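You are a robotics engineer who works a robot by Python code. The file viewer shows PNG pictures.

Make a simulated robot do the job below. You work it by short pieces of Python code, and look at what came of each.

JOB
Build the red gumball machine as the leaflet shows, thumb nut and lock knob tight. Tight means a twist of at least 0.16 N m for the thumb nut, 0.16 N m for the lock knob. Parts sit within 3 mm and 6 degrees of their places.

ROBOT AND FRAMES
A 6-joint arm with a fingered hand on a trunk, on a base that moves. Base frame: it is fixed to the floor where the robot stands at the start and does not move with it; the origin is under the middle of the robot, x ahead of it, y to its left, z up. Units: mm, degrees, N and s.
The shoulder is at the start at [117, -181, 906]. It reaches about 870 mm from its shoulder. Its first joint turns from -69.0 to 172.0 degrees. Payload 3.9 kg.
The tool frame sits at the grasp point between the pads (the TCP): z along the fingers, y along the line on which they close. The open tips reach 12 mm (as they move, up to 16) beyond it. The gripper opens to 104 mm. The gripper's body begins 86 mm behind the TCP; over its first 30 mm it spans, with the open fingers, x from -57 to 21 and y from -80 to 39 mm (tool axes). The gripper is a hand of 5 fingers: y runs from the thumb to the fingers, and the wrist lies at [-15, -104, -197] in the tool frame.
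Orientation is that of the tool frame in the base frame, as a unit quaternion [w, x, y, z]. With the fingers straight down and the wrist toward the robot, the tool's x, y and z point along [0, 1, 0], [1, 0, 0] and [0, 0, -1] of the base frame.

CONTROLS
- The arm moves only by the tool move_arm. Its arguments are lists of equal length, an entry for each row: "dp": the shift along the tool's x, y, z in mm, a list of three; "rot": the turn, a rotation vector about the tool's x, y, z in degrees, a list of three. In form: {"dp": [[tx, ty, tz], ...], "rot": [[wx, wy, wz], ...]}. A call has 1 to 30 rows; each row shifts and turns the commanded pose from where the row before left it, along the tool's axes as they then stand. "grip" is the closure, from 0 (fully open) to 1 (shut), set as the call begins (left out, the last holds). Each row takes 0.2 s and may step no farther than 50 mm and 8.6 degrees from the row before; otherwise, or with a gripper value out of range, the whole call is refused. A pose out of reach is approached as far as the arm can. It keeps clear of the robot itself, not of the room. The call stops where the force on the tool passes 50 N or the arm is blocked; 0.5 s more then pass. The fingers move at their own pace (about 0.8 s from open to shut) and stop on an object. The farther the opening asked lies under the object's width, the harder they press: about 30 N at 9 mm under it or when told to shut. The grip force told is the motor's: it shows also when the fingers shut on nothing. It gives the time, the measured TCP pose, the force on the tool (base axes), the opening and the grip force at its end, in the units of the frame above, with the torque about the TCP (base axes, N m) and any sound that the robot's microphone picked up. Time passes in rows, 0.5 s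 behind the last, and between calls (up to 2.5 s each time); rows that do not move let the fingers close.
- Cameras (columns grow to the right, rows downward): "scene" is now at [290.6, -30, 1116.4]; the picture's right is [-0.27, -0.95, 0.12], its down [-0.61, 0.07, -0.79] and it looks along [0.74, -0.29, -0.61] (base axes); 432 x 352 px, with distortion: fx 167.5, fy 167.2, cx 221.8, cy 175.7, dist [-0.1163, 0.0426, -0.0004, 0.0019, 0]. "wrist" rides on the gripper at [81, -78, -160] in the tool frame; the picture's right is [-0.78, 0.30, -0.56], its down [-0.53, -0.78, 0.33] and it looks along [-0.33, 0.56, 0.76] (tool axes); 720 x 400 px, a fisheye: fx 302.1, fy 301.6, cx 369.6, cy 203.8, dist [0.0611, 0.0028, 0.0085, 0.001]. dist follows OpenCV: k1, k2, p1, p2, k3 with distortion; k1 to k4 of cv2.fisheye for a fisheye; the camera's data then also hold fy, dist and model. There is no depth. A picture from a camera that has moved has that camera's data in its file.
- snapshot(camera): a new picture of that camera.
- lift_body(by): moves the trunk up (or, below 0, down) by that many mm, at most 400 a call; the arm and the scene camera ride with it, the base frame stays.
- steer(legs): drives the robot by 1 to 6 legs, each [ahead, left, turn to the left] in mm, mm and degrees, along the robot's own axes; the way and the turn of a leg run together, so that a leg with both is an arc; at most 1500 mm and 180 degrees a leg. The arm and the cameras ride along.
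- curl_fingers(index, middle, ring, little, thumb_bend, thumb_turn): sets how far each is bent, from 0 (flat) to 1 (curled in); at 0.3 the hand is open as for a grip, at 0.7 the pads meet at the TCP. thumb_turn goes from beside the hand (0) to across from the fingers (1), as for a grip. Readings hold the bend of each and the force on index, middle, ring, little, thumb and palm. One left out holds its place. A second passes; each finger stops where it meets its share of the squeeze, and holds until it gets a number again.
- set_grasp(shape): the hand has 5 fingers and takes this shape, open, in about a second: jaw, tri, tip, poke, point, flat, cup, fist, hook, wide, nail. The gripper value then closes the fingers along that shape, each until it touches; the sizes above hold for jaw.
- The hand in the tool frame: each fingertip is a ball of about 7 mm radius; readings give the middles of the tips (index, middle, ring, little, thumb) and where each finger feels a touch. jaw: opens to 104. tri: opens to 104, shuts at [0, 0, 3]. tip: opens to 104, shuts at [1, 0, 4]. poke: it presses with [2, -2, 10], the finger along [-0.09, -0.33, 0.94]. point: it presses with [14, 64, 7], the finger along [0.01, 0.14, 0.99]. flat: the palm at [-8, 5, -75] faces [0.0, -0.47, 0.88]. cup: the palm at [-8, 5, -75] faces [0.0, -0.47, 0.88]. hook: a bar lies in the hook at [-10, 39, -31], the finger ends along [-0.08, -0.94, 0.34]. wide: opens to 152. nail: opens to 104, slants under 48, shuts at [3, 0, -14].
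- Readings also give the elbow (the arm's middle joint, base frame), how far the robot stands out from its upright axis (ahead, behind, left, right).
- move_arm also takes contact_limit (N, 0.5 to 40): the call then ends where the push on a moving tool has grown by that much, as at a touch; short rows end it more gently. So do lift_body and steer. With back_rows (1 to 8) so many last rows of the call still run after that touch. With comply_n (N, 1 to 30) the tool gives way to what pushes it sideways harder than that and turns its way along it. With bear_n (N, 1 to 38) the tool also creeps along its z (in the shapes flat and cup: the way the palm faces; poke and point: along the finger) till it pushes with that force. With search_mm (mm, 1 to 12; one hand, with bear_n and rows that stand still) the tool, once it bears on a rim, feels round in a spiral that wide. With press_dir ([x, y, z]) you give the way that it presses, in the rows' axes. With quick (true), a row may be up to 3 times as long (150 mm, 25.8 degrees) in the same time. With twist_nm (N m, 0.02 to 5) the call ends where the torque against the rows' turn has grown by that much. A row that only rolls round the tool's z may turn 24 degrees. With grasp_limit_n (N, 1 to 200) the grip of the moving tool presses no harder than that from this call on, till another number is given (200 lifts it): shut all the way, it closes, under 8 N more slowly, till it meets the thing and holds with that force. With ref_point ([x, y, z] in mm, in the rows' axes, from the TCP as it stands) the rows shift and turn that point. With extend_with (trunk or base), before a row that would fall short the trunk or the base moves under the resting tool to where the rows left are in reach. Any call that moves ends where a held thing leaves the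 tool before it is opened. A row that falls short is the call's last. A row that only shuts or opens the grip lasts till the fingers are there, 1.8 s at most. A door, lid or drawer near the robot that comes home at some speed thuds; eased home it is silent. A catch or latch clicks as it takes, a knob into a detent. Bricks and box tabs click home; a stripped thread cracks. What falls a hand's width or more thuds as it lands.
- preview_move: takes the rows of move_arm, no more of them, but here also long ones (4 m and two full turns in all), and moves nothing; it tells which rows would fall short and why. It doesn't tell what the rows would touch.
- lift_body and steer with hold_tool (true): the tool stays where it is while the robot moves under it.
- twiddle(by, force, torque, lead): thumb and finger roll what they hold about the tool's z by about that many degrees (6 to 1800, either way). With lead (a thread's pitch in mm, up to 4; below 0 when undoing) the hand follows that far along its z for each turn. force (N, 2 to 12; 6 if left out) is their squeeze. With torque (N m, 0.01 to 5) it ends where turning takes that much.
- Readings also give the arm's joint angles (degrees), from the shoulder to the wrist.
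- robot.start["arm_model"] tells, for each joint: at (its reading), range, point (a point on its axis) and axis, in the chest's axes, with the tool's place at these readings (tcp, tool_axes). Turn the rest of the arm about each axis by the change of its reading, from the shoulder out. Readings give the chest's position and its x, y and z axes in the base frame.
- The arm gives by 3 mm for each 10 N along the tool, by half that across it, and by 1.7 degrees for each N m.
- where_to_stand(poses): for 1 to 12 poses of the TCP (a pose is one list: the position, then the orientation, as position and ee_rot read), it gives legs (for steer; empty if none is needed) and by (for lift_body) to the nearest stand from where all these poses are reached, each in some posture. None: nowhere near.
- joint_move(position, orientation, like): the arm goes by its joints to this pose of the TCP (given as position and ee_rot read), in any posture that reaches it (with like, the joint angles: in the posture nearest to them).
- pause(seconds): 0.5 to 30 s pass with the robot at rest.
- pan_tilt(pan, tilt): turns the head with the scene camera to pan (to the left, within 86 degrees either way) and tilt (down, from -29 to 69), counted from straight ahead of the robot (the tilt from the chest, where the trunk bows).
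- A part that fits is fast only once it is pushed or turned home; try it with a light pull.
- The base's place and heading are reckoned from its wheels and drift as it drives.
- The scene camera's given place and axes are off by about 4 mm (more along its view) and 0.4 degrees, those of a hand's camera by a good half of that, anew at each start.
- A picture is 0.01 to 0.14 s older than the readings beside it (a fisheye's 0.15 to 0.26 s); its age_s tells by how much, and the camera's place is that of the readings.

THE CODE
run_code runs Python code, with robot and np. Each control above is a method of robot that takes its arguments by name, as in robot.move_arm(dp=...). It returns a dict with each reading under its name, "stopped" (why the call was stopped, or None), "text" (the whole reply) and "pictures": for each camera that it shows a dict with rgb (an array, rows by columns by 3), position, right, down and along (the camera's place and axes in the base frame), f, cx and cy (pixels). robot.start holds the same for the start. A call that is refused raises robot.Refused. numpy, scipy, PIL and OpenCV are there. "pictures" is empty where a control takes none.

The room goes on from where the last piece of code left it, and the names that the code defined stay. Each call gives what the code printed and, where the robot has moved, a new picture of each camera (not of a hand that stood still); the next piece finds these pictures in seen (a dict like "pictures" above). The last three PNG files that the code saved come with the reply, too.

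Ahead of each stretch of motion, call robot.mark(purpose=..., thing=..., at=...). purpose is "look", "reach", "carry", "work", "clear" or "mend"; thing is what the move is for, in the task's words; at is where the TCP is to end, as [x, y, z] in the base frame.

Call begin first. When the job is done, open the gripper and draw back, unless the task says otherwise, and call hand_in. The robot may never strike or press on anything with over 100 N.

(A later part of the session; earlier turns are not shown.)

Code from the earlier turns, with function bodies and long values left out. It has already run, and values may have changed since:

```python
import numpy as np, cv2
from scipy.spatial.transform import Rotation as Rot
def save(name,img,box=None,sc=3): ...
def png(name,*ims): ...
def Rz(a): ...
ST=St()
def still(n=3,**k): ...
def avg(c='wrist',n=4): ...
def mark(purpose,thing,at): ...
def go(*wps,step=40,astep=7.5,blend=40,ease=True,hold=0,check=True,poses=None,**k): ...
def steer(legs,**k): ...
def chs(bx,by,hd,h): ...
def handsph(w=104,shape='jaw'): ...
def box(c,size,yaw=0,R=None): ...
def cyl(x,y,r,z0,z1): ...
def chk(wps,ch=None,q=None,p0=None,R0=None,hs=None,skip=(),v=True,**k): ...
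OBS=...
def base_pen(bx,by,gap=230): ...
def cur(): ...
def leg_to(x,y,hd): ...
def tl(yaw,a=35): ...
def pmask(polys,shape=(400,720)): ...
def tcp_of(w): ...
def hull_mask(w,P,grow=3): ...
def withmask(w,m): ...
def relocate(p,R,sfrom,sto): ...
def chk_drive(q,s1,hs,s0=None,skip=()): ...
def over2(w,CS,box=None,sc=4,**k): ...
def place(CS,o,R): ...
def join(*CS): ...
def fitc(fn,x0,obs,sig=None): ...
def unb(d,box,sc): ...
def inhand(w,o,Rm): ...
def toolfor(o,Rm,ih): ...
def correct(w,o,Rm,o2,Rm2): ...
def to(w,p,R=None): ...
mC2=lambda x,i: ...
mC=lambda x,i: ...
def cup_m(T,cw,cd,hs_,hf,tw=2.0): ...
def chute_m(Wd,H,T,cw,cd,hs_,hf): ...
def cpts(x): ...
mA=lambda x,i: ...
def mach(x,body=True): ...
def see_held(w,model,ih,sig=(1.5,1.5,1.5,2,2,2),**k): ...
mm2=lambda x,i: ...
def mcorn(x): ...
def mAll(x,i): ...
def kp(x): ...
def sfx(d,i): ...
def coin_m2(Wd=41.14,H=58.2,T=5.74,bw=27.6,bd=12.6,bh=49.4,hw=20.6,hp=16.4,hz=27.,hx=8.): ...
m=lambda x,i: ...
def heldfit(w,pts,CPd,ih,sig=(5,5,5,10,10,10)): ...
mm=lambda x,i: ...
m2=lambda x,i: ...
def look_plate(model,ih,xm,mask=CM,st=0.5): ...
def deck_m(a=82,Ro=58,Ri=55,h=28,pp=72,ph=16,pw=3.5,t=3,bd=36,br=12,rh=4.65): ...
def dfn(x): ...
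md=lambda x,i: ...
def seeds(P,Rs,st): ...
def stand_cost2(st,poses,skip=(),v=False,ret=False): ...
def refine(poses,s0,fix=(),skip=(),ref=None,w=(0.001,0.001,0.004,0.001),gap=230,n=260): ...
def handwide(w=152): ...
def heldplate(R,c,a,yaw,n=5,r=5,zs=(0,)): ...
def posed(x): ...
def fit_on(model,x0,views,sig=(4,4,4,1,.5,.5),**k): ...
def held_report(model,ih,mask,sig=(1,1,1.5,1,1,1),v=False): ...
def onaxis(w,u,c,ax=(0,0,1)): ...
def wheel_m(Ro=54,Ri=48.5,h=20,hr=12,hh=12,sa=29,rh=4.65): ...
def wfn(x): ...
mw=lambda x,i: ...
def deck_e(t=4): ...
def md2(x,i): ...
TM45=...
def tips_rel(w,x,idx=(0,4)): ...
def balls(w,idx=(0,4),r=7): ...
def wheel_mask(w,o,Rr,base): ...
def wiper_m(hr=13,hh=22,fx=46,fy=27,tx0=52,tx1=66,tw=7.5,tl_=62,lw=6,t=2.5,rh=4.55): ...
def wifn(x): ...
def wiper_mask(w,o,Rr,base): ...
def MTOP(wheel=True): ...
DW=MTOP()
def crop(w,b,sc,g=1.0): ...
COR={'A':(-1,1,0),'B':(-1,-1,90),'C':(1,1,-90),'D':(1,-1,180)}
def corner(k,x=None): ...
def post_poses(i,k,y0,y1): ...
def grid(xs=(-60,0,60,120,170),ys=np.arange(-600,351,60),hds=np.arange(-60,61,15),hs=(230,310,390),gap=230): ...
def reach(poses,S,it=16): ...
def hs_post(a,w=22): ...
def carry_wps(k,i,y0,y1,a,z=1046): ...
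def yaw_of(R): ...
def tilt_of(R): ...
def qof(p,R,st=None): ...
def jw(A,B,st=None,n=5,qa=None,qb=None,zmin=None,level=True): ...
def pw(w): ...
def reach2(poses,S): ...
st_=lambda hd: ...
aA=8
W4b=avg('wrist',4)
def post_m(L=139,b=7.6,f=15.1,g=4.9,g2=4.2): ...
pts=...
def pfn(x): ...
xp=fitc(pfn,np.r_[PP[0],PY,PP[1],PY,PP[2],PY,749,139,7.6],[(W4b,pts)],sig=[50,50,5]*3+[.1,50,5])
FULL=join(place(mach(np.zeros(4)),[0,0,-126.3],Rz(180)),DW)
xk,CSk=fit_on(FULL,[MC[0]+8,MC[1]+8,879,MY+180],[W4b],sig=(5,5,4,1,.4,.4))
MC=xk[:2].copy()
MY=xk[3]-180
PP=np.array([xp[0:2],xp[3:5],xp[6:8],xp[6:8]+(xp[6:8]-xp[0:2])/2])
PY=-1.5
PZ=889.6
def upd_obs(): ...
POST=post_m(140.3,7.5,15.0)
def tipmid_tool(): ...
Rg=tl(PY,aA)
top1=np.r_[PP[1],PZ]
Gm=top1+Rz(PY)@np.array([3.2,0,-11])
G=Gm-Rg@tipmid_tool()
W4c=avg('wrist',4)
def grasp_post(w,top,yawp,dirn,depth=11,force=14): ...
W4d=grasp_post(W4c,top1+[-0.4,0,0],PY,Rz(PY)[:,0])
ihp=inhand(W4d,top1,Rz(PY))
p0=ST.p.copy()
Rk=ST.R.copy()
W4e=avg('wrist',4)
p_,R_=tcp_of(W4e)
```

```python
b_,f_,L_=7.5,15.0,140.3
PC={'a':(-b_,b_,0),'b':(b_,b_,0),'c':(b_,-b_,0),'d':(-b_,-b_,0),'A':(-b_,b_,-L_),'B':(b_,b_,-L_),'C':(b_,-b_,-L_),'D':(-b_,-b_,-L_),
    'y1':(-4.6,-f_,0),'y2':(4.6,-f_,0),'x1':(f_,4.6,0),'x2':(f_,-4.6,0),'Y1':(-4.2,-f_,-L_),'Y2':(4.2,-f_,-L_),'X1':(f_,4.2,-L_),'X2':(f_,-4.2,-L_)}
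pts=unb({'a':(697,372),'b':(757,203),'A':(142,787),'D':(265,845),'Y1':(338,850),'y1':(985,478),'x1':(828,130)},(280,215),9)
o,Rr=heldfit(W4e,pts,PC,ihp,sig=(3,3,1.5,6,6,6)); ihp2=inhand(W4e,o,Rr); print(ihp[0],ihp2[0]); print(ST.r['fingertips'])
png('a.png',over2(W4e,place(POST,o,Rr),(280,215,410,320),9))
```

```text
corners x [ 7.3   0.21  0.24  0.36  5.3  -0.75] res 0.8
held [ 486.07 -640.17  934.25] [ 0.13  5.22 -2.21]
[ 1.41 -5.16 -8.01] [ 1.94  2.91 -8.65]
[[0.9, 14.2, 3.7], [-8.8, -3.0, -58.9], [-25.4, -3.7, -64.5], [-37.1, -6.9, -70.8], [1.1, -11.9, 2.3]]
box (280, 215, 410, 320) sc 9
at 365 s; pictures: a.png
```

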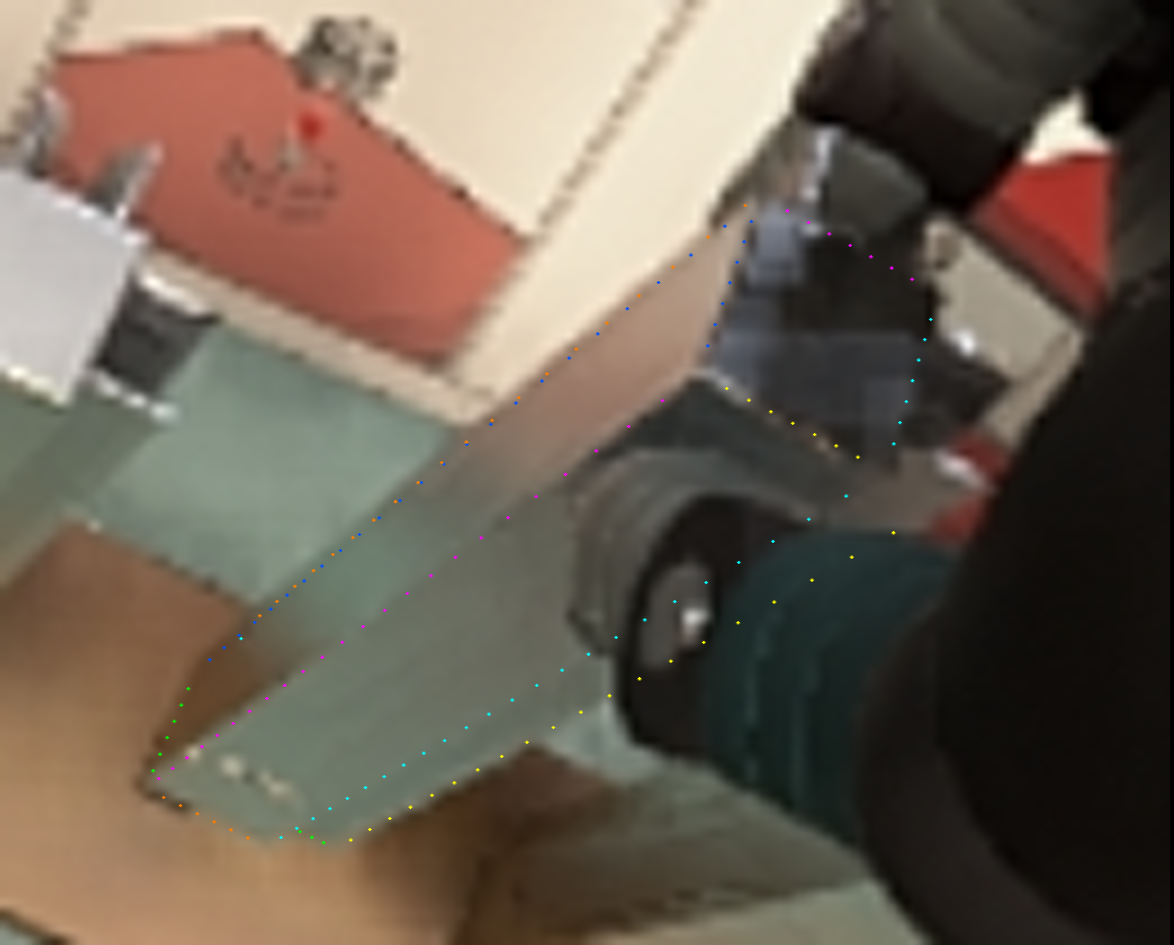

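```python
def post_target(k,ih,h,x=None):
    c=corner(k); return toolfor(np.r_[c,878.5+140.3+h],Rz(MY+COR[k][2]),ih)
def hs_held_post(ih,w=22): return np.r_[handsph(w,'tip'),np.c_[np.outer(np.linspace(-10,-130,7),[0,0,1])@ih[1].T+ih[0],np.full(7,11)]]
pT,RT=post_target('A',ihp2,30); s2=st_(40); hsP=hs_held_post(ihp2)
pa=pT+[-28,-12,14]; p1,R1_=relocate(pa,RT,s2,cur()); print(pT,p1)
wps=[(ST.p+[0,0,25],ST.R),(p1,R1_)]
c=chk(wps,hs=hsP,skip=('posts','table')); chk_drive(c['q'],s2,hsP,skip=('posts',)); c2=chk([(pT,RT),(pT-[0,0,30],RT)],ch=chs(*s2),q=c['q'],p0=pa,R0=RT,hs=hsP,skip=('pin-11','deckp','body'))
```

```text
[ 491.22 -267.57 1039.74] [ 417.84 -573.01 1053.74]
err 0.0 sv 69 margin -4 dq 11 q [ 11.  -7. 126. -28. -96.  30.] {'leaflet': (73, 44), 'deckp': (147, 44), 'pin-1-1': (152, 44), 'body': (159, 44)}
drive {'pin-1-1': (24, 44), 'ring': (25, 44), 'pin-11': (29, 44), 'deckp': (40, 44)} basepen 0
err 0.0 sv 70 margin -2 dq 5 q [  9.  -2. 117. -24. -88.  37.] {'ring': (37, 44), 'rod': (47, 8), 'wiperhub': (86, 43), 'pin-1-1': (132, 44)}
at 365 s; pictures: none, as the robot has not moved
```

```python
def best_stand(poses,ref=None,dx=(-80,-40,0,40),dy=(-40,0,40,80,120),hds=np.arange(-15,61,5),n=4,wd=0.004,wh=0.006):
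    ref=cur() if ref is None else np.array(ref,float)
    S=np.array([[ref[0]+a,ref[1]+b,h,ref[3]] for a in dx for b in dy for h in hds if base_pen(ref[0]+a,ref[1]+b)<=0],float)
    C,Q=reach2(poses,S); c=C.max(1)+wd*np.linalg.norm(S[:,:2]-ref[:2],axis=1)+wh*np.abs(S[:,2]-ref[2])
    for j in np.argsort(c)[:n]: print(S[j].round(),'%.2f'%c[j],C[j].round(1),Q[j,0].round())
    return S[c.argmin()]
s2=best_stand([(pa,RT),(pT,RT),(pT-[0,0,30],RT)])
```

```text
[ -80. -352.   45.  394.] 0.39 [0. 0. 0.] [  10.   12.  125.  -14. -100.   44.]
[ -80. -312.   40.  394.] 0.43 [0. 0. 0.] [  9.  12. 126. -11. -99.  41.]
[ -80. -392.   45.  394.] 0.46 [0. 0. 0.] [ 15.   2. 119. -23. -98.  39.]
[ -80. -392.   50.  394.] 0.49 [0. 0. 0.] [  10.   12.  123.  -17. -101.   48.]
at 365 s; pictures: none, as the robot has not moved
```

```python
s2[3]=396; p1,R1_=relocate(pa,RT,s2,cur()); print(p1)
wps=[(ST.p+[0,0,25],ST.R),(p1,R1_)]
c=chk(wps,hs=hsP,skip=('posts','table')); chk_drive(c['q'],s2,hsP,skip=('posts',))
if c['err']<.5 and c['m']>5:
    mark('carry','post',pT)
    go(*wps,step=30,blend=20)
    steer([leg_to(*s2[:3])])
    go((pT,RT),step=20,hold=1)
    W4f=avg('wrist',4)
    p_,R_=tcp_of(W4f); png('a.png',over2(W4f,place(POST,p_+R_@ihp2[0],R_@ihp2[1]),(270,215,410,330),9))
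    print(ST.r['fingertips'])
```

```text
[ 429.51 -635.14 1053.74]
err 0.0 sv 65 margin 16 dq 9 q [ 10.  10. 124. -15. -99.  44.] {'leaflet': (73, 44), 'deckp': (194, 44), 'pin-1-1': (201, 43), 'body': (202, 44)}
drive {'ring': (18, 44), 'pin-1-1': (22, 44), 'pin-11': (29, 44), 'deckp': (40, 44)} basepen 0
t 366.6 stop None | p [ 429.3 -636.1 1052.8] err [-0.21 -0.96 -0.94] rerr [-0.01 -0.09 -0.16] | F [-0.4, 0.6, -1.2] M [0.06, 0.01, 0.01] | w 15.9 gf 14.1 [15.1, 0.0, 0.0, 0.0, 10.4, 0.1] | q [10.1, 9.9, 0.0, 124.2, -16.0, -99.3, 43.4]
   > touch: [[-0.9, 14.9, 5.9], -, -, -, [1.4, -7.1, 2.4]]
   > joints allow a turn about the tool's z of: [40.0, -150.0]
t 368.8 stop None | p [ 463.8 -286.1 1053.5] err [0. 0. 0.] rerr [0. 0. 0.] | F [-0.1, 0.0, -0.3] M [0.0, 0.0, 0.03] | w 15.4 gf 14.2 [17.2, 0.0, 0.1, 0.0, 10.8, 0.0] | q [10.1, 10.0, 0.0, 124.0, -15.9, -99.2, 43.4]
   > touch: [[-1.7, 15.0, 6.2], -, -, -, [0.6, -7.1, 2.7]]
   base [-78.4, -353.4, 44.3] chest [-98.5, -373.6, 1342.7] out [467.0, 313.0, 288.0, 394.0]
t 369.8 stop None | p [ 491.5 -267.7 1039.7] err [ 0.28 -0.13 -0.04] rerr [-0.19  0.01 -0.28] | F [0.7, 1.1, -0.3] M [0.01, 0.0, 0.01] | w 15.4 gf 13.7 [17.2, 0.0, 0.0, 0.0, 10.7, 0.0] | q [13.1, 10.2, 0.0, 116.4, -15.0, -94.5, 43.9]
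   > touch: [[-1.0, 14.5, 5.3], -, -, -, [1.2, -6.7, 3.2]]
   > joints allow a turn about the tool's z of: [50.0, -150.0]
box (270, 215, 410, 330) sc 9
[[2.2, 14.1, 3.7], [-8.8, -3.0, -58.9], [-25.4, -3.7, -64.5], [-37.1, -6.9, -70.8], [1.1, -11.9, 2.3]]
at 370 s; pictures: scene, wrist, a.png
```

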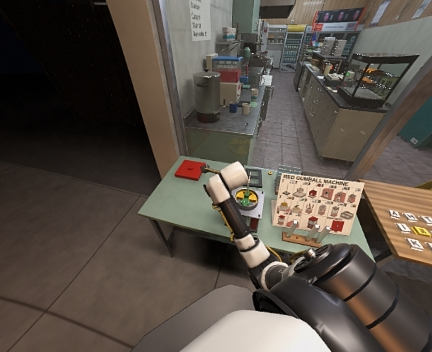

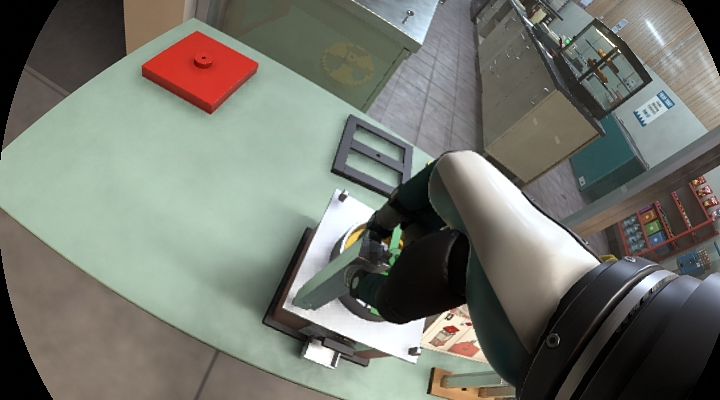

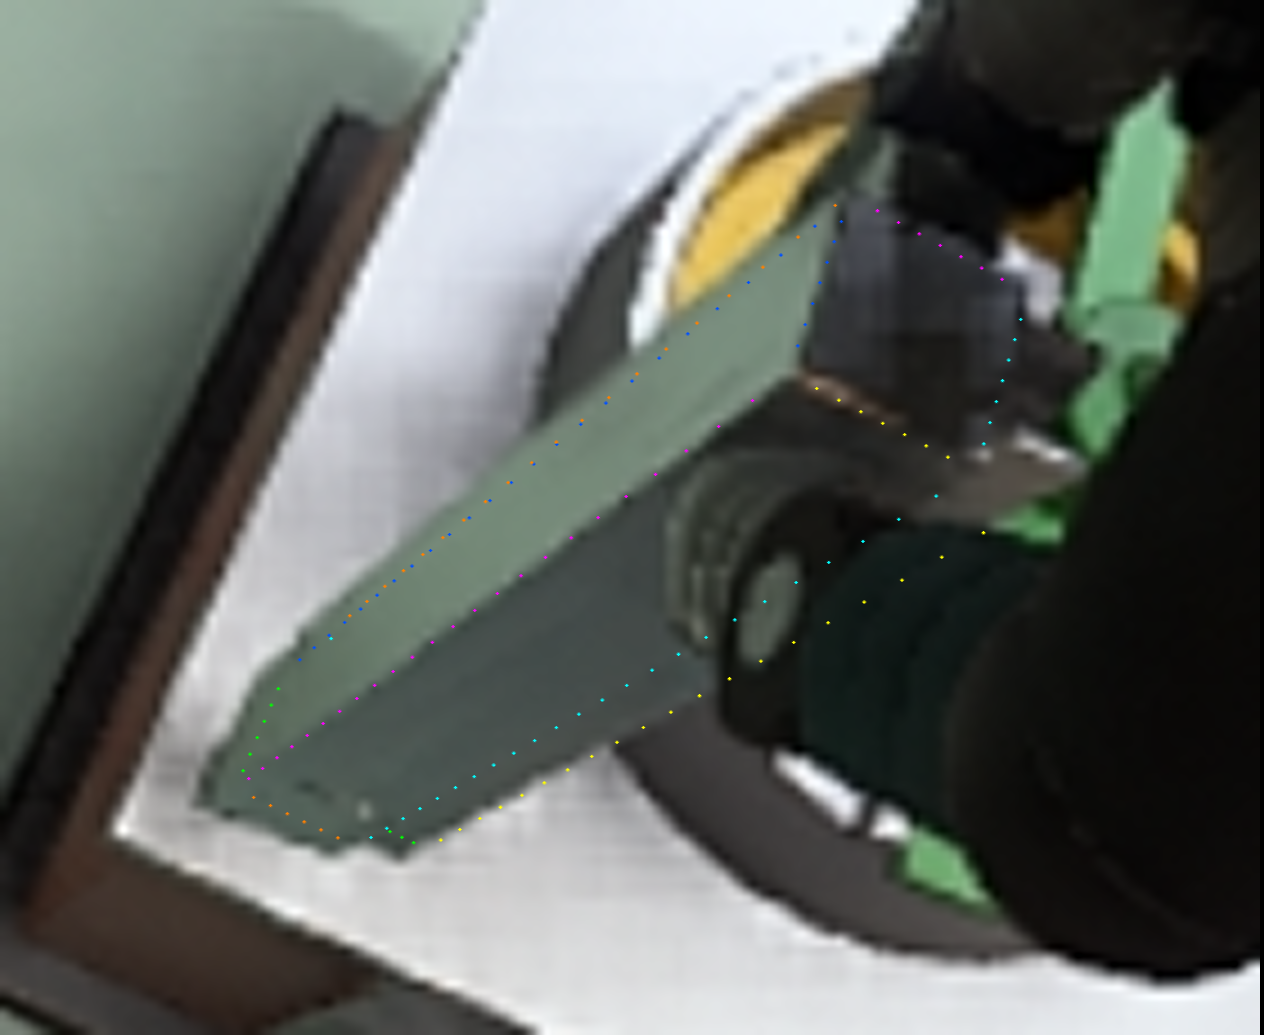

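```python
PM3=pmask([[(341,275),(347,263),(366,264),(384,274),(392,262),(386,250),(384,238),(366,232),(368,218),(385,195),(402,172),(440,150),(470,148),(530,195),(600,255),(720,280),(720,400),(510,400),(480,370),(465,310),(400,327),(374,312),(348,296)]])
def post_mask(w,o,Rr,base=PM3):
    P=np.array([PC[k] for k in PC])@Rr.T+o; return np.maximum(base,hull_mask(w,P,3))
pts=unb({'a':(795,368),'b':(840,200),'d':(980,455),'A':(197,803),'D':(335,856),'Y1':(400,860),'y1':(1080,462)},(270,215),9)
o,Rr=heldfit(W4f,pts,PC,ihp2,sig=(3,3,1,6,6,6)); ihp3=inhand(W4f,o,Rr)
FULL2=join(place(mach(np.zeros(4)),[0,0,-126.3],Rz(180)),deck_e(5.6))
xk,CSk=fit_on(FULL2,[MC[0],MC[1],878.5,MY+180],[withmask(W4f,post_mask(W4f,o,Rr))],sig=(5,5,3,1,.4,.4))
def post_rel(k,o,Rr,xk):
    od,Rd=posed(xk); Rd=Rd@Rz(180); sx,sy,r=COR[k]
    e=(o-Rr[:,2]*L_-od)@Rd-[sx*77.7,sy*77.7,0]; a=Rot.from_matrix(Rd.T@Rr@Rz(-r)).as_euler('xyz',degrees=True); print('bottom rel pin',e,'angles',a); return e,a
post_rel('A',o,Rr,xk)
png('a.png',over2(W4f,join(CSk,place(POST,o,Rr)),(250,175,440,385),6))
```

```text
corners x [ 0.68  0.14 -0.31  1.15  1.46  3.6 ] res 1.2
held [ 494.6  -269.41 1048.49] [0.95 1.46 0.23]
x [ 568.74 -349.26  879.45  177.05    0.22   -0.48] 
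 sd [0.21 0.18 0.56 0.11 0.12 0.11] n [200] mad [0.18]
bottom rel pin [-3.9   0.49 29.14] angles [0.74 1.94 3.17]
box (250, 175, 440, 385) sc 6
at 370 s; pictures: a.png
```

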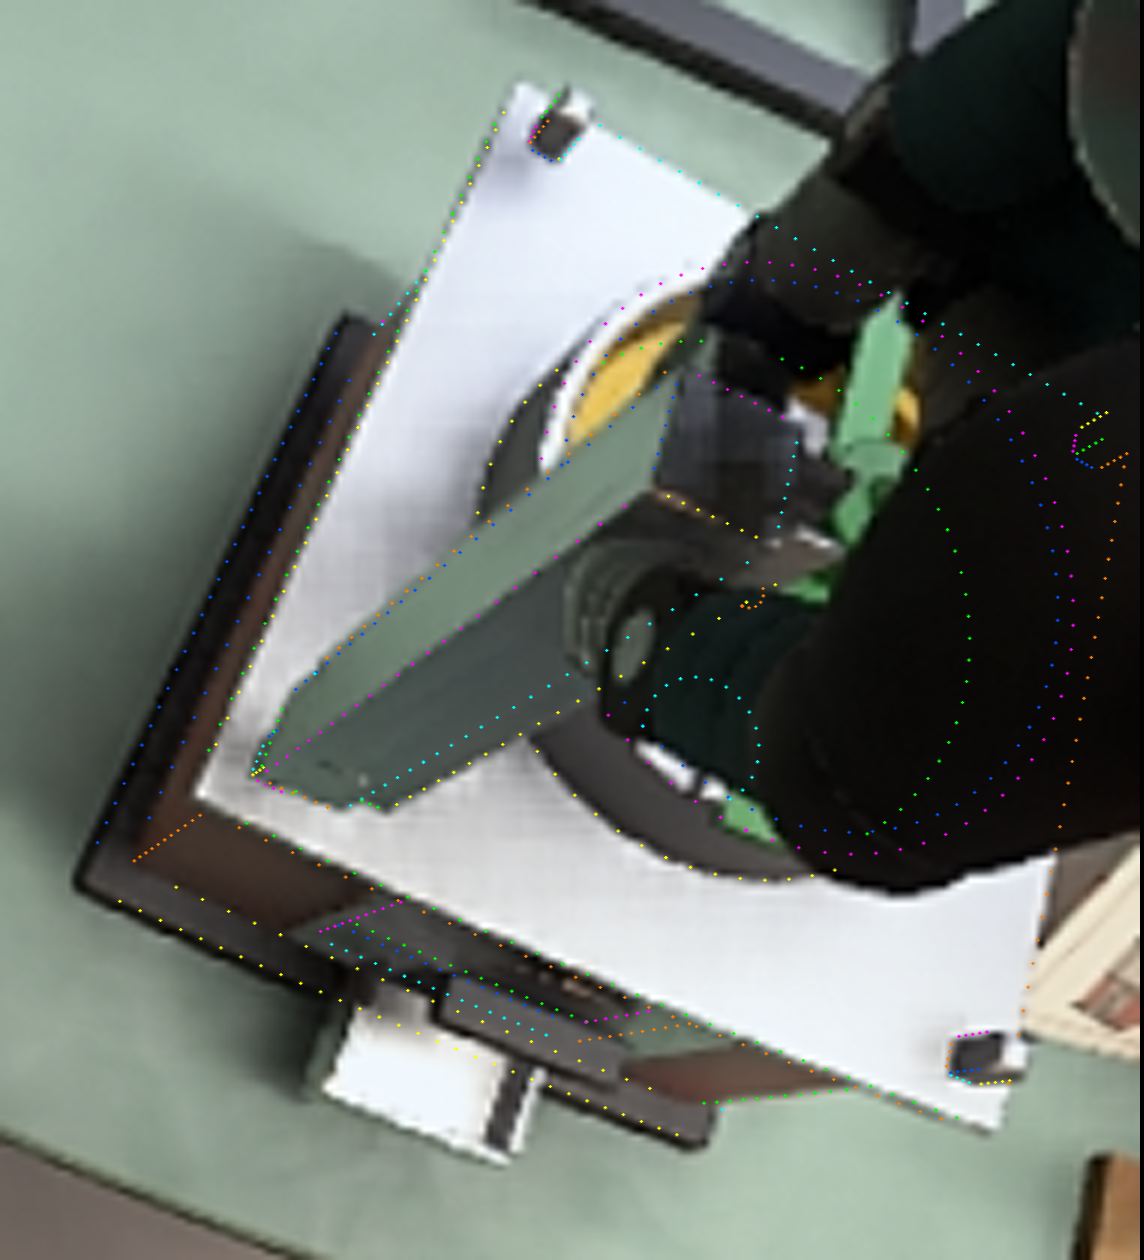

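```python
def post_cmd(k,w,o,Rr,xk,h):
    od,Rd=posed(xk); Rd=Rd@Rz(180); sx,sy,r=COR[k]
    return correct(w,o,Rr,od+Rd@np.array([sx*77.7,sy*77.7,h+L_]),Rd@Rz(r))
def look_post(k,ih,xk,extra=None,sig=(.7,.7,.5,1,1,1.5),mask=None,model=None):
    w=avg('wrist',4); w['mask']=PM3 if mask is None else mask
    o,Rr,CS=see_held(w,POST,ih,sig=sig,rad=8,v=False)
    xk,CSk=fit_on(FULL2 if model is None else model,xk,[withmask(w,post_mask(w,o,Rr,w['mask']))],sig=(2,2,2,.5,.3,.3),v=False)
    e,a=post_rel(k,o,Rr,xk); return w,o,Rr,xk,e,a,join(CS,CSk)
W4f['mask']=PM3; o,Rr,CS=see_held(W4f,POST,ihp3,sig=(.5,.5,.5,.7,.7,1.5),rad=6); post_rel('A',o,Rr,xk); ihp3=inhand(W4f,o,Rr)
pc,Rcm=post_cmd('A',W4f,o,Rr,xk,22)
go((pc,Rcm),step=5,astep=1.5,hold=1,contact_limit=2.5)
W4g,o,Rr,xk,e,a,CS=look_post('A',ihp3,xk); ihp3=inhand(W4g,o,Rr)
png('a.png',over2(W4g,CS,(270,215,410,330),9))
```

```text
x [0.16 0.08 0.48 0.31 0.3  0.95] 
 sd [0.33 0.22 0.5  0.14 0.16 0.56] n [71] mad [0.14]
held [ 494.8  -269.32 1048.96] [1.26 1.75 1.19]
bottom rel pin [-4.52  1.23 29.65] angles [1.06 2.23 4.13]
t 371.3 stop None | p [ 491.3 -267.4 1031. ] err [ 0.79 -0.93 -1.12] rerr [ 0.12 -0.03 -0.17] | F [-0.3, -0.4, -0.7] M [0.0, 0.0, -0.03] | w 15.5 gf 14.0 [16.4, 0.0, 0.1, 0.1, 10.2, 0.1] | q [12.4, 6.3, 0.0, 114.4, -22.6, -91.5, 45.3]
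   > touch: [[0.5, 14.6, 6.1], -, -, -, [1.5, -6.4, 3.0]]
   > joints allow a turn about the tool's z of: [50.0, -150.0]
held [ 495.09 -267.05 1040.71] [ 0.55 -0.28 -4.07]
bottom rel pin [ 1.36  4.59 20.83] angles [ 0.41  0.16 -0.89]
box (270, 215, 410, 330) sc 9
at 371 s; pictures: scene, wrist, a.png
```

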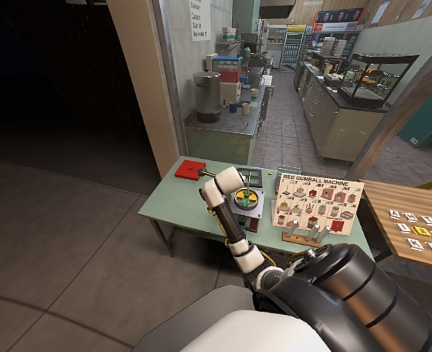

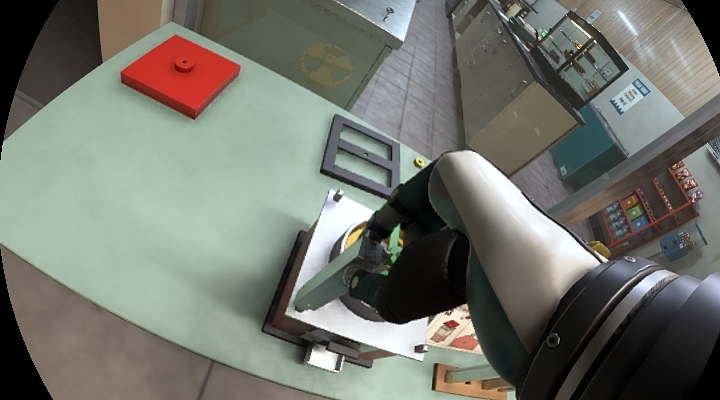

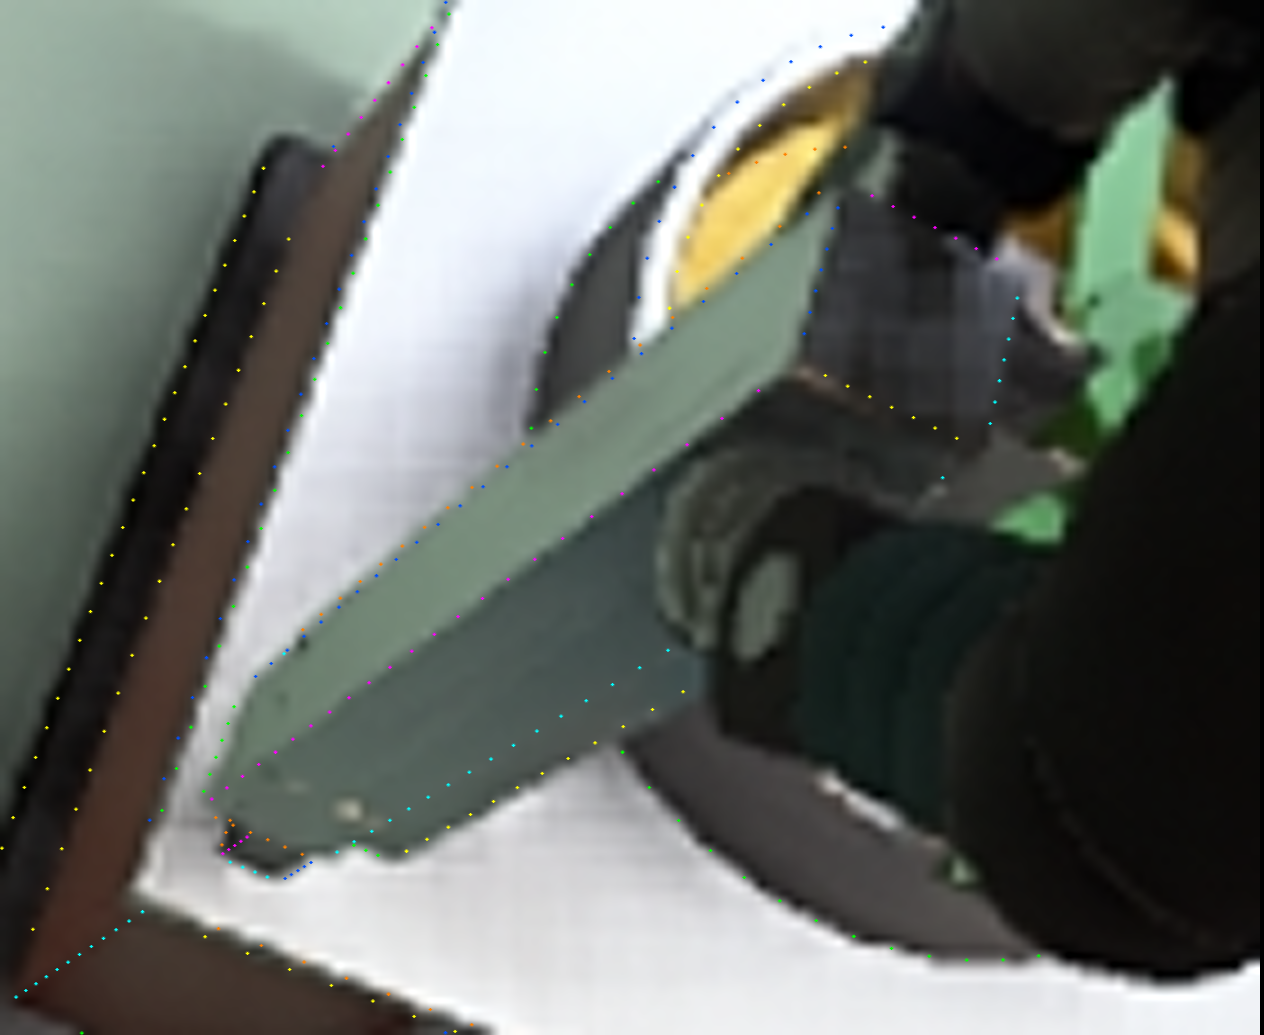

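```python
Rd=Rz(MY); go((ST.p-Rd@np.r_[e[:2],0],ST.R),step=3,hold=1,contact_limit=2.5)
W4g,o,Rr,xk,e,a,CS=look_post('A',ihp3,xk); ihp3=inhand(W4g,o,Rr)
png('a.png',over2(W4g,CS,(270,260,360,330),12))
```

```text
t 372.9 stop None | p [ 489.9 -271.4 1032.4] err [ 0.98 -0.41  0.28] rerr [ 0.12 -0.03 -0.17] | F [0.3, 0.4, -0.2] M [0.01, 0.04, 0.03] | w 15.5 gf 14.0 [16.6, 0.0, 0.1, 0.0, 10.2, 0.0] | q [11.8, 6.9, 0.0, 115.4, -22.1, -92.0, 45.4]
   > touch: [[0.0, 14.9, 5.9], -, -, -, [0.9, -7.3, 3.0]]
   > joints allow a turn about the tool's z of: [50.0, -150.0]
held [ 493.32 -271.65 1041.93] [ 0.42 -0.31 -3.89]
bottom rel pin [ 0.52 -0.96 20.09] angles [-0.32 -0.02 -0.86]
box (270, 260, 360, 330) sc 12
at 373 s; pictures: scene, wrist, a.png
```

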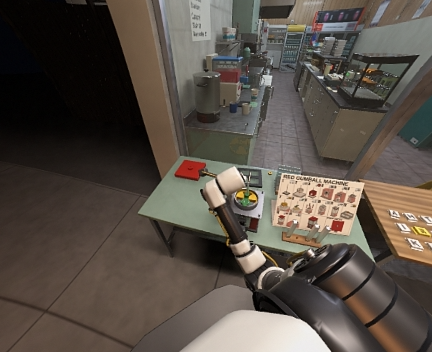

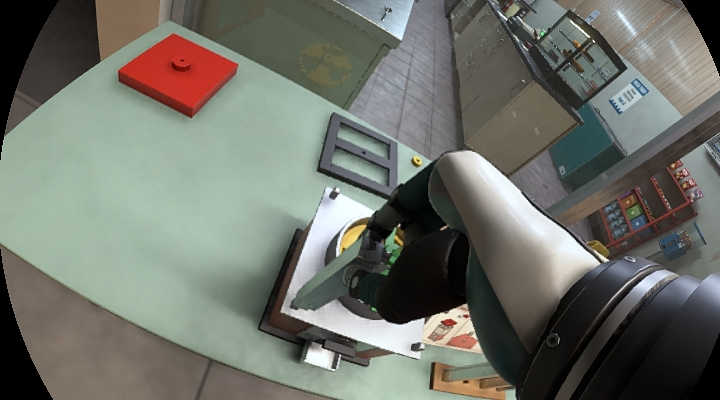

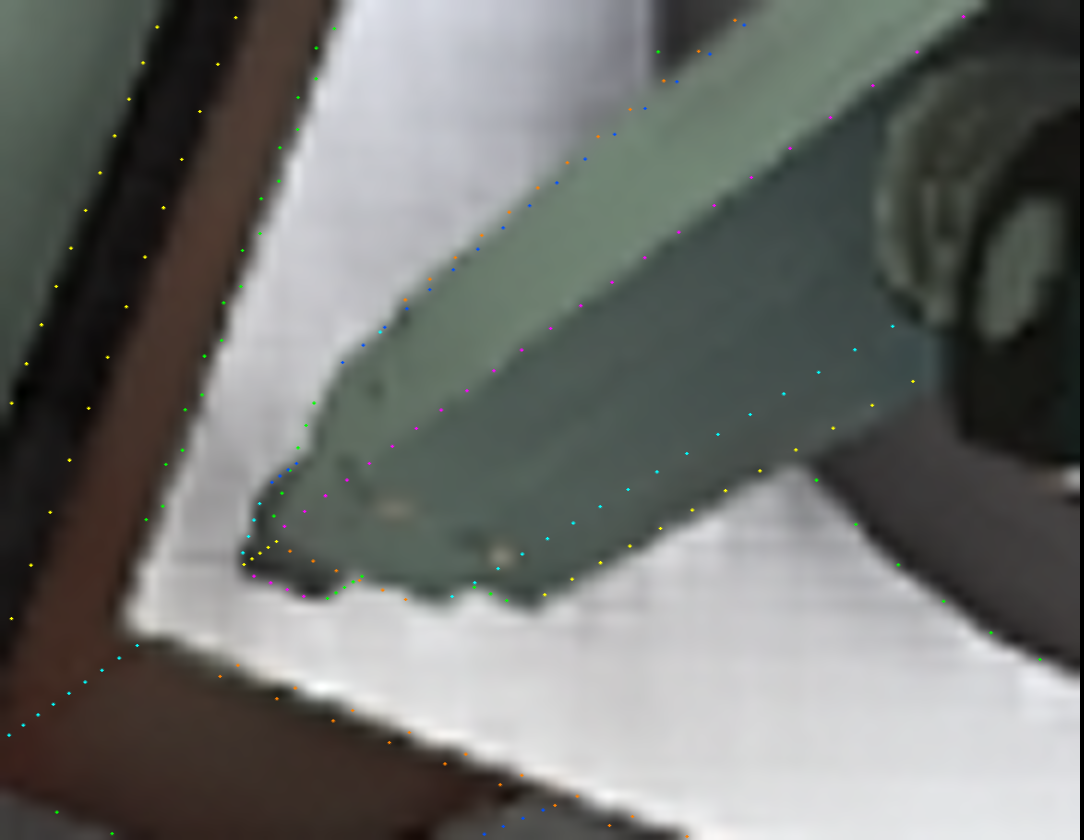

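```python
p0=ST.p-Rd@np.r_[e[:2]*0.7,0]; Rk=ST.R.copy(); z0=ST.p[2]
r=go((p0+[0,0,-2],Rk),(p0+[0,0,-26],Rk),step=2.5,blend=0,ease=False,contact_limit=3)
print('went',z0-ST.p[2])
W4h,o,Rr,xk,e,a,CS=look_post('A',ihp3,xk); ihp3=inhand(W4h,o,Rr)
png('a.png',over2(W4h,CS,(270,215,410,330),9))
```

```text
t 375.4 stop stopped in row 10: the force on the tool changed by as much as was asked; the commanded pose now lies on the row's line, as far along as the tool got | p [ 489.3 -270.3 1014. ] err [ 0.71 -0.    7.88] rerr [ 0.11 -0.03 -0.08] | F [0.0, 0.4, -0.4] M [0.03, -0.02, 0.06] | w 15.6 gf 14.1 [18.2, 0.0, 0.1, 0.0, 10.3, 0.0] | q [10.0, 6.4, 0.0, 113.7, -22.6, -88.8, 46.6]
   > touch: [[-1.5, 13.8, 5.7], -, -, -, [0.5, -6.9, 2.8]]
   > joints allow a turn about the tool's z of: [60.0, -150.0]
   > stopped in row 10: the force on the tool changed by as much as was asked; the commanded pose now lies on the row's line, as far along as the tool got
went 18.119594637128785
held [ 491.24 -268.88 1023.25] [ 0.73 -0.53 -5.94]
bottom rel pin [-0.38  0.72  3.1 ] angles [-0.11 -0.39 -3.04]
box (270, 215, 410, 330) sc 9
at 375 s; pictures: scene, wrist, a.png
```

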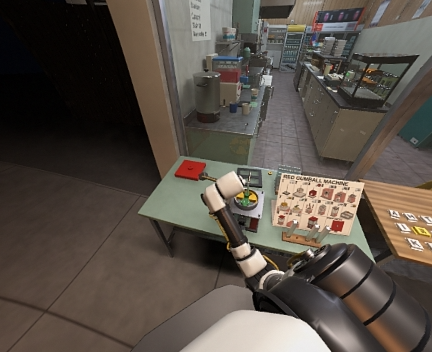

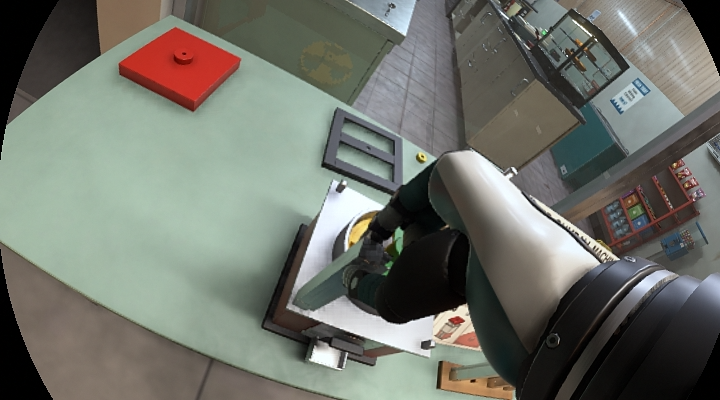

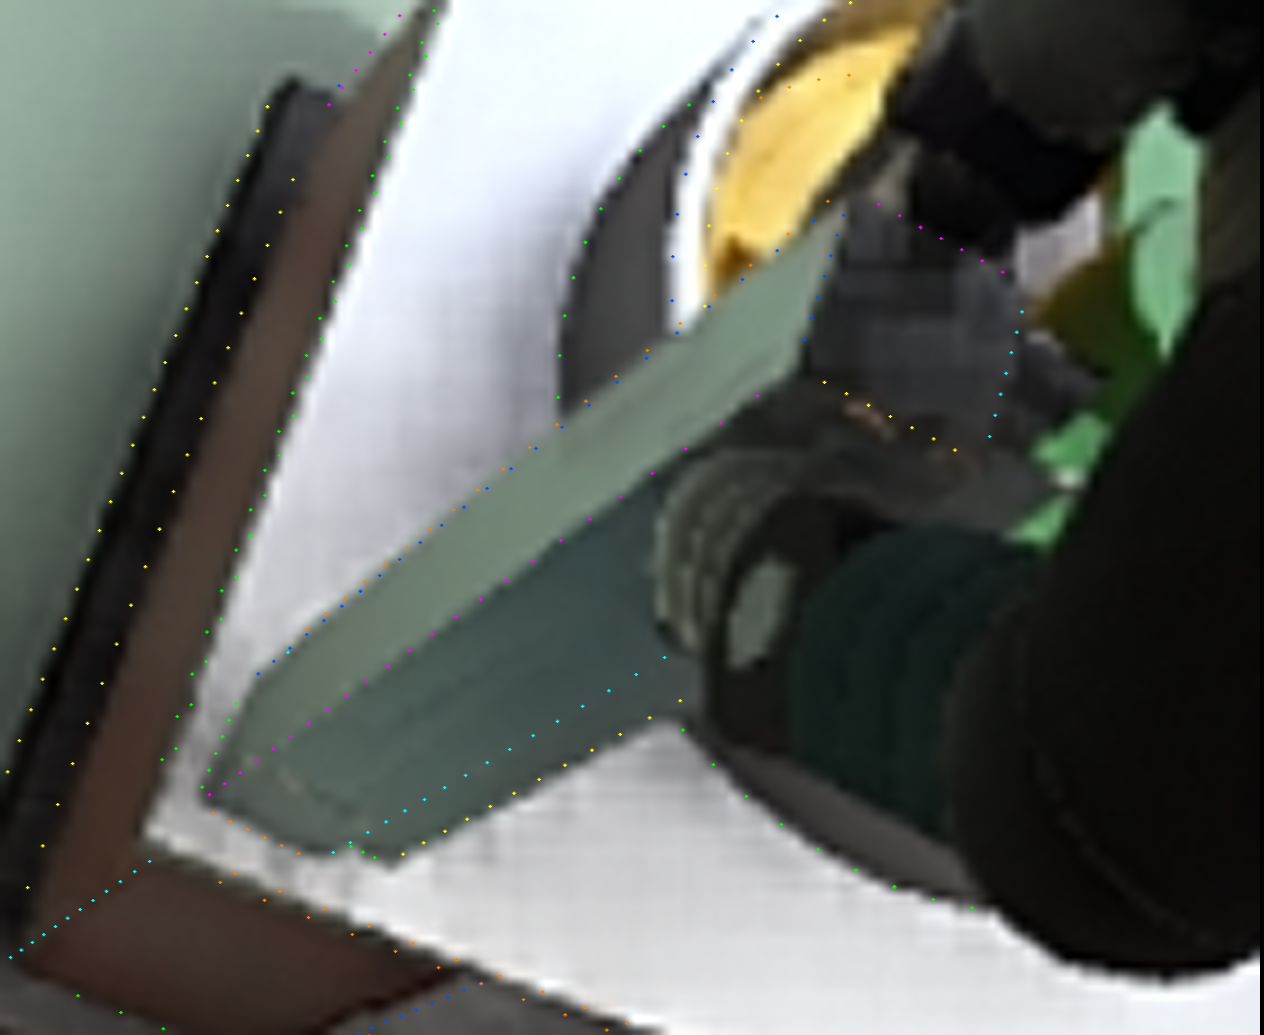

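```python
import inspect
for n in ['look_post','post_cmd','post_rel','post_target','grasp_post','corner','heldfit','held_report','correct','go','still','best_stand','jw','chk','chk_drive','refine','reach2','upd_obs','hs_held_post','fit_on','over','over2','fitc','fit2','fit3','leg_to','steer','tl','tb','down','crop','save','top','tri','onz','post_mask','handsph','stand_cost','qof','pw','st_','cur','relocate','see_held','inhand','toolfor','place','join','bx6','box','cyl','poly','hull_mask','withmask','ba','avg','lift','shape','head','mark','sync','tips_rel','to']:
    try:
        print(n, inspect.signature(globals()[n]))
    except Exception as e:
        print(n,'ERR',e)
w=robot.snapshot(camera='wrist')
s=robot.snapshot(camera='scene')
print(type(w), w.keys())
```

```text
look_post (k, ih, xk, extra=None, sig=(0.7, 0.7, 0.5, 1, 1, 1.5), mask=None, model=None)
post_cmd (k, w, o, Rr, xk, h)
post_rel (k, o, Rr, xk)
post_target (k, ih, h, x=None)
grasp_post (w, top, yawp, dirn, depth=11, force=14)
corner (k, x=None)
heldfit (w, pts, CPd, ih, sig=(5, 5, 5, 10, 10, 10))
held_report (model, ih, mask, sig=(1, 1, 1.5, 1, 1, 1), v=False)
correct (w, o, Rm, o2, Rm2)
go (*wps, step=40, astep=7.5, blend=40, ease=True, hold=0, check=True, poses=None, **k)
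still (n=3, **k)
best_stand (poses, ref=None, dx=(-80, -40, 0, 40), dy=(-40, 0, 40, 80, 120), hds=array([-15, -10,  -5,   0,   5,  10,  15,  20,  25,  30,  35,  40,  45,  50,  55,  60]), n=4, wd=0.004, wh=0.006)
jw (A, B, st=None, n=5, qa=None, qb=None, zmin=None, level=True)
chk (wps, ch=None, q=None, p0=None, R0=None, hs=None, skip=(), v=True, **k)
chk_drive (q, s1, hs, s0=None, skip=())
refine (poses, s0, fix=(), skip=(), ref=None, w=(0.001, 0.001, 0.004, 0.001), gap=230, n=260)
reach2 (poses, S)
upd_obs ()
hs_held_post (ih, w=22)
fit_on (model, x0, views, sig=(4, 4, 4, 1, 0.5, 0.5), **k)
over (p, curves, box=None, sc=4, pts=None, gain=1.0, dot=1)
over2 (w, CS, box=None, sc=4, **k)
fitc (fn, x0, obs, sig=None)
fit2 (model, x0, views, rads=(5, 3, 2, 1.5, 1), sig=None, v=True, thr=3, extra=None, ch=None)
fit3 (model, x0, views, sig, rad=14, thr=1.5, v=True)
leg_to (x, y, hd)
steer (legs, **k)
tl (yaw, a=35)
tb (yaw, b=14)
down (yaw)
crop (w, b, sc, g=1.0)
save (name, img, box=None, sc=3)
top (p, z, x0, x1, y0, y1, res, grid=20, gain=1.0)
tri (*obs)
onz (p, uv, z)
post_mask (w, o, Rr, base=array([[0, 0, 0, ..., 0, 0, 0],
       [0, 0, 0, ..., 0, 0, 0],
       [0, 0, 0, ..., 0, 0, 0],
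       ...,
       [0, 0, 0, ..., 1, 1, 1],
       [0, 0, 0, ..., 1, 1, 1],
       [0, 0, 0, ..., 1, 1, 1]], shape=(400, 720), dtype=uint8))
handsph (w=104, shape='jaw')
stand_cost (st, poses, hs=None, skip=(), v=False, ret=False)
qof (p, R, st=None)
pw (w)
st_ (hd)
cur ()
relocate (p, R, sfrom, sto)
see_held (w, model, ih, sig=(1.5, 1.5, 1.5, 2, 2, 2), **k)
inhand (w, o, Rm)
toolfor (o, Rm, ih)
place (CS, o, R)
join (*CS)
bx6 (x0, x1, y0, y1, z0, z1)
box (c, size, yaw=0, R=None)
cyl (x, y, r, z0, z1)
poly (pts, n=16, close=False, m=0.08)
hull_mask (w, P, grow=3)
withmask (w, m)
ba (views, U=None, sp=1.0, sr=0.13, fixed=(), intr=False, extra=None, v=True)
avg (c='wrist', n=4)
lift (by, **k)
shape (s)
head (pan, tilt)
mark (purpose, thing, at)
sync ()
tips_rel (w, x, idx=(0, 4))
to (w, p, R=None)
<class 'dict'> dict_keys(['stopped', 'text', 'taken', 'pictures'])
at 375 s; pictures: none, as the robot has not moved
```

```python
import dis
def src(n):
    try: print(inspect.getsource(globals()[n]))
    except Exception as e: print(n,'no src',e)
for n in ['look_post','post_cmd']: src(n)
print(w['text'])
print(ST.p, ST.R, ST.r['text'] if isinstance(ST.r,dict) else ST.r)
W=avg('wrist',4)
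save('a.png',W['rgb'],None,2)
S=avg('scene',4)
save('b.png',S['rgb'],None,3)
print(xk, ihp3)
```

```text
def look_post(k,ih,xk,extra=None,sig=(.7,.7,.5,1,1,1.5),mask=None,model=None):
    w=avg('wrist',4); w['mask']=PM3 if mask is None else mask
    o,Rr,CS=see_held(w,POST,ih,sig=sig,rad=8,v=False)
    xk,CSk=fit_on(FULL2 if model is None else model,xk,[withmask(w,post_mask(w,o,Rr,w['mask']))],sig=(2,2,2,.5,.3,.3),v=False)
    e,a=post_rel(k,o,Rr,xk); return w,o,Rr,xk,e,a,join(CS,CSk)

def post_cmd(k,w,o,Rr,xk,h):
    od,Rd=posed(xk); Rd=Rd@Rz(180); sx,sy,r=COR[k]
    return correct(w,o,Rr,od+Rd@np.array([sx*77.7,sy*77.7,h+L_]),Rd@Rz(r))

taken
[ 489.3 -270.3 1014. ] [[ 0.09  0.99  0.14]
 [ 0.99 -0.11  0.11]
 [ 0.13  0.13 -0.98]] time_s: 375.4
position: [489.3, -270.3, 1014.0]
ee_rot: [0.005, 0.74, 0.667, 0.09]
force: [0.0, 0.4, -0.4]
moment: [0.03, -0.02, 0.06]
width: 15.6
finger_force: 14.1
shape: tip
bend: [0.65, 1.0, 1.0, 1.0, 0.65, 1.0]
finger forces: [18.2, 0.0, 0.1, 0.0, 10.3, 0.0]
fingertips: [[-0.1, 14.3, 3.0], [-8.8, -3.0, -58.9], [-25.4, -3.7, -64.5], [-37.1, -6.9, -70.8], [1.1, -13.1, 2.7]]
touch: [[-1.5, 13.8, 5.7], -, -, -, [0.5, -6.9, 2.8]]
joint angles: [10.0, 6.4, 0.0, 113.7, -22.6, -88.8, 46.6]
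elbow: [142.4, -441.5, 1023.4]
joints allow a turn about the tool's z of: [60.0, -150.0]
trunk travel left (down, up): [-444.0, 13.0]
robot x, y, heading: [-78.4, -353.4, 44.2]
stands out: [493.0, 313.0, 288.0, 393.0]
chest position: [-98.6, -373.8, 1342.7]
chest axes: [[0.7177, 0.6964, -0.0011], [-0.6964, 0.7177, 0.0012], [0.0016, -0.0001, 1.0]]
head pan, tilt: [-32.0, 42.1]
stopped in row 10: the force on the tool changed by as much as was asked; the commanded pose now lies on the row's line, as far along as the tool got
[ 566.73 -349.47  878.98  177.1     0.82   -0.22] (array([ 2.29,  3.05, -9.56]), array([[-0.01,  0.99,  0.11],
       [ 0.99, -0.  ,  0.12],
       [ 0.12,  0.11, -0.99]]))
at 375 s; pictures: a.png, b.png
```

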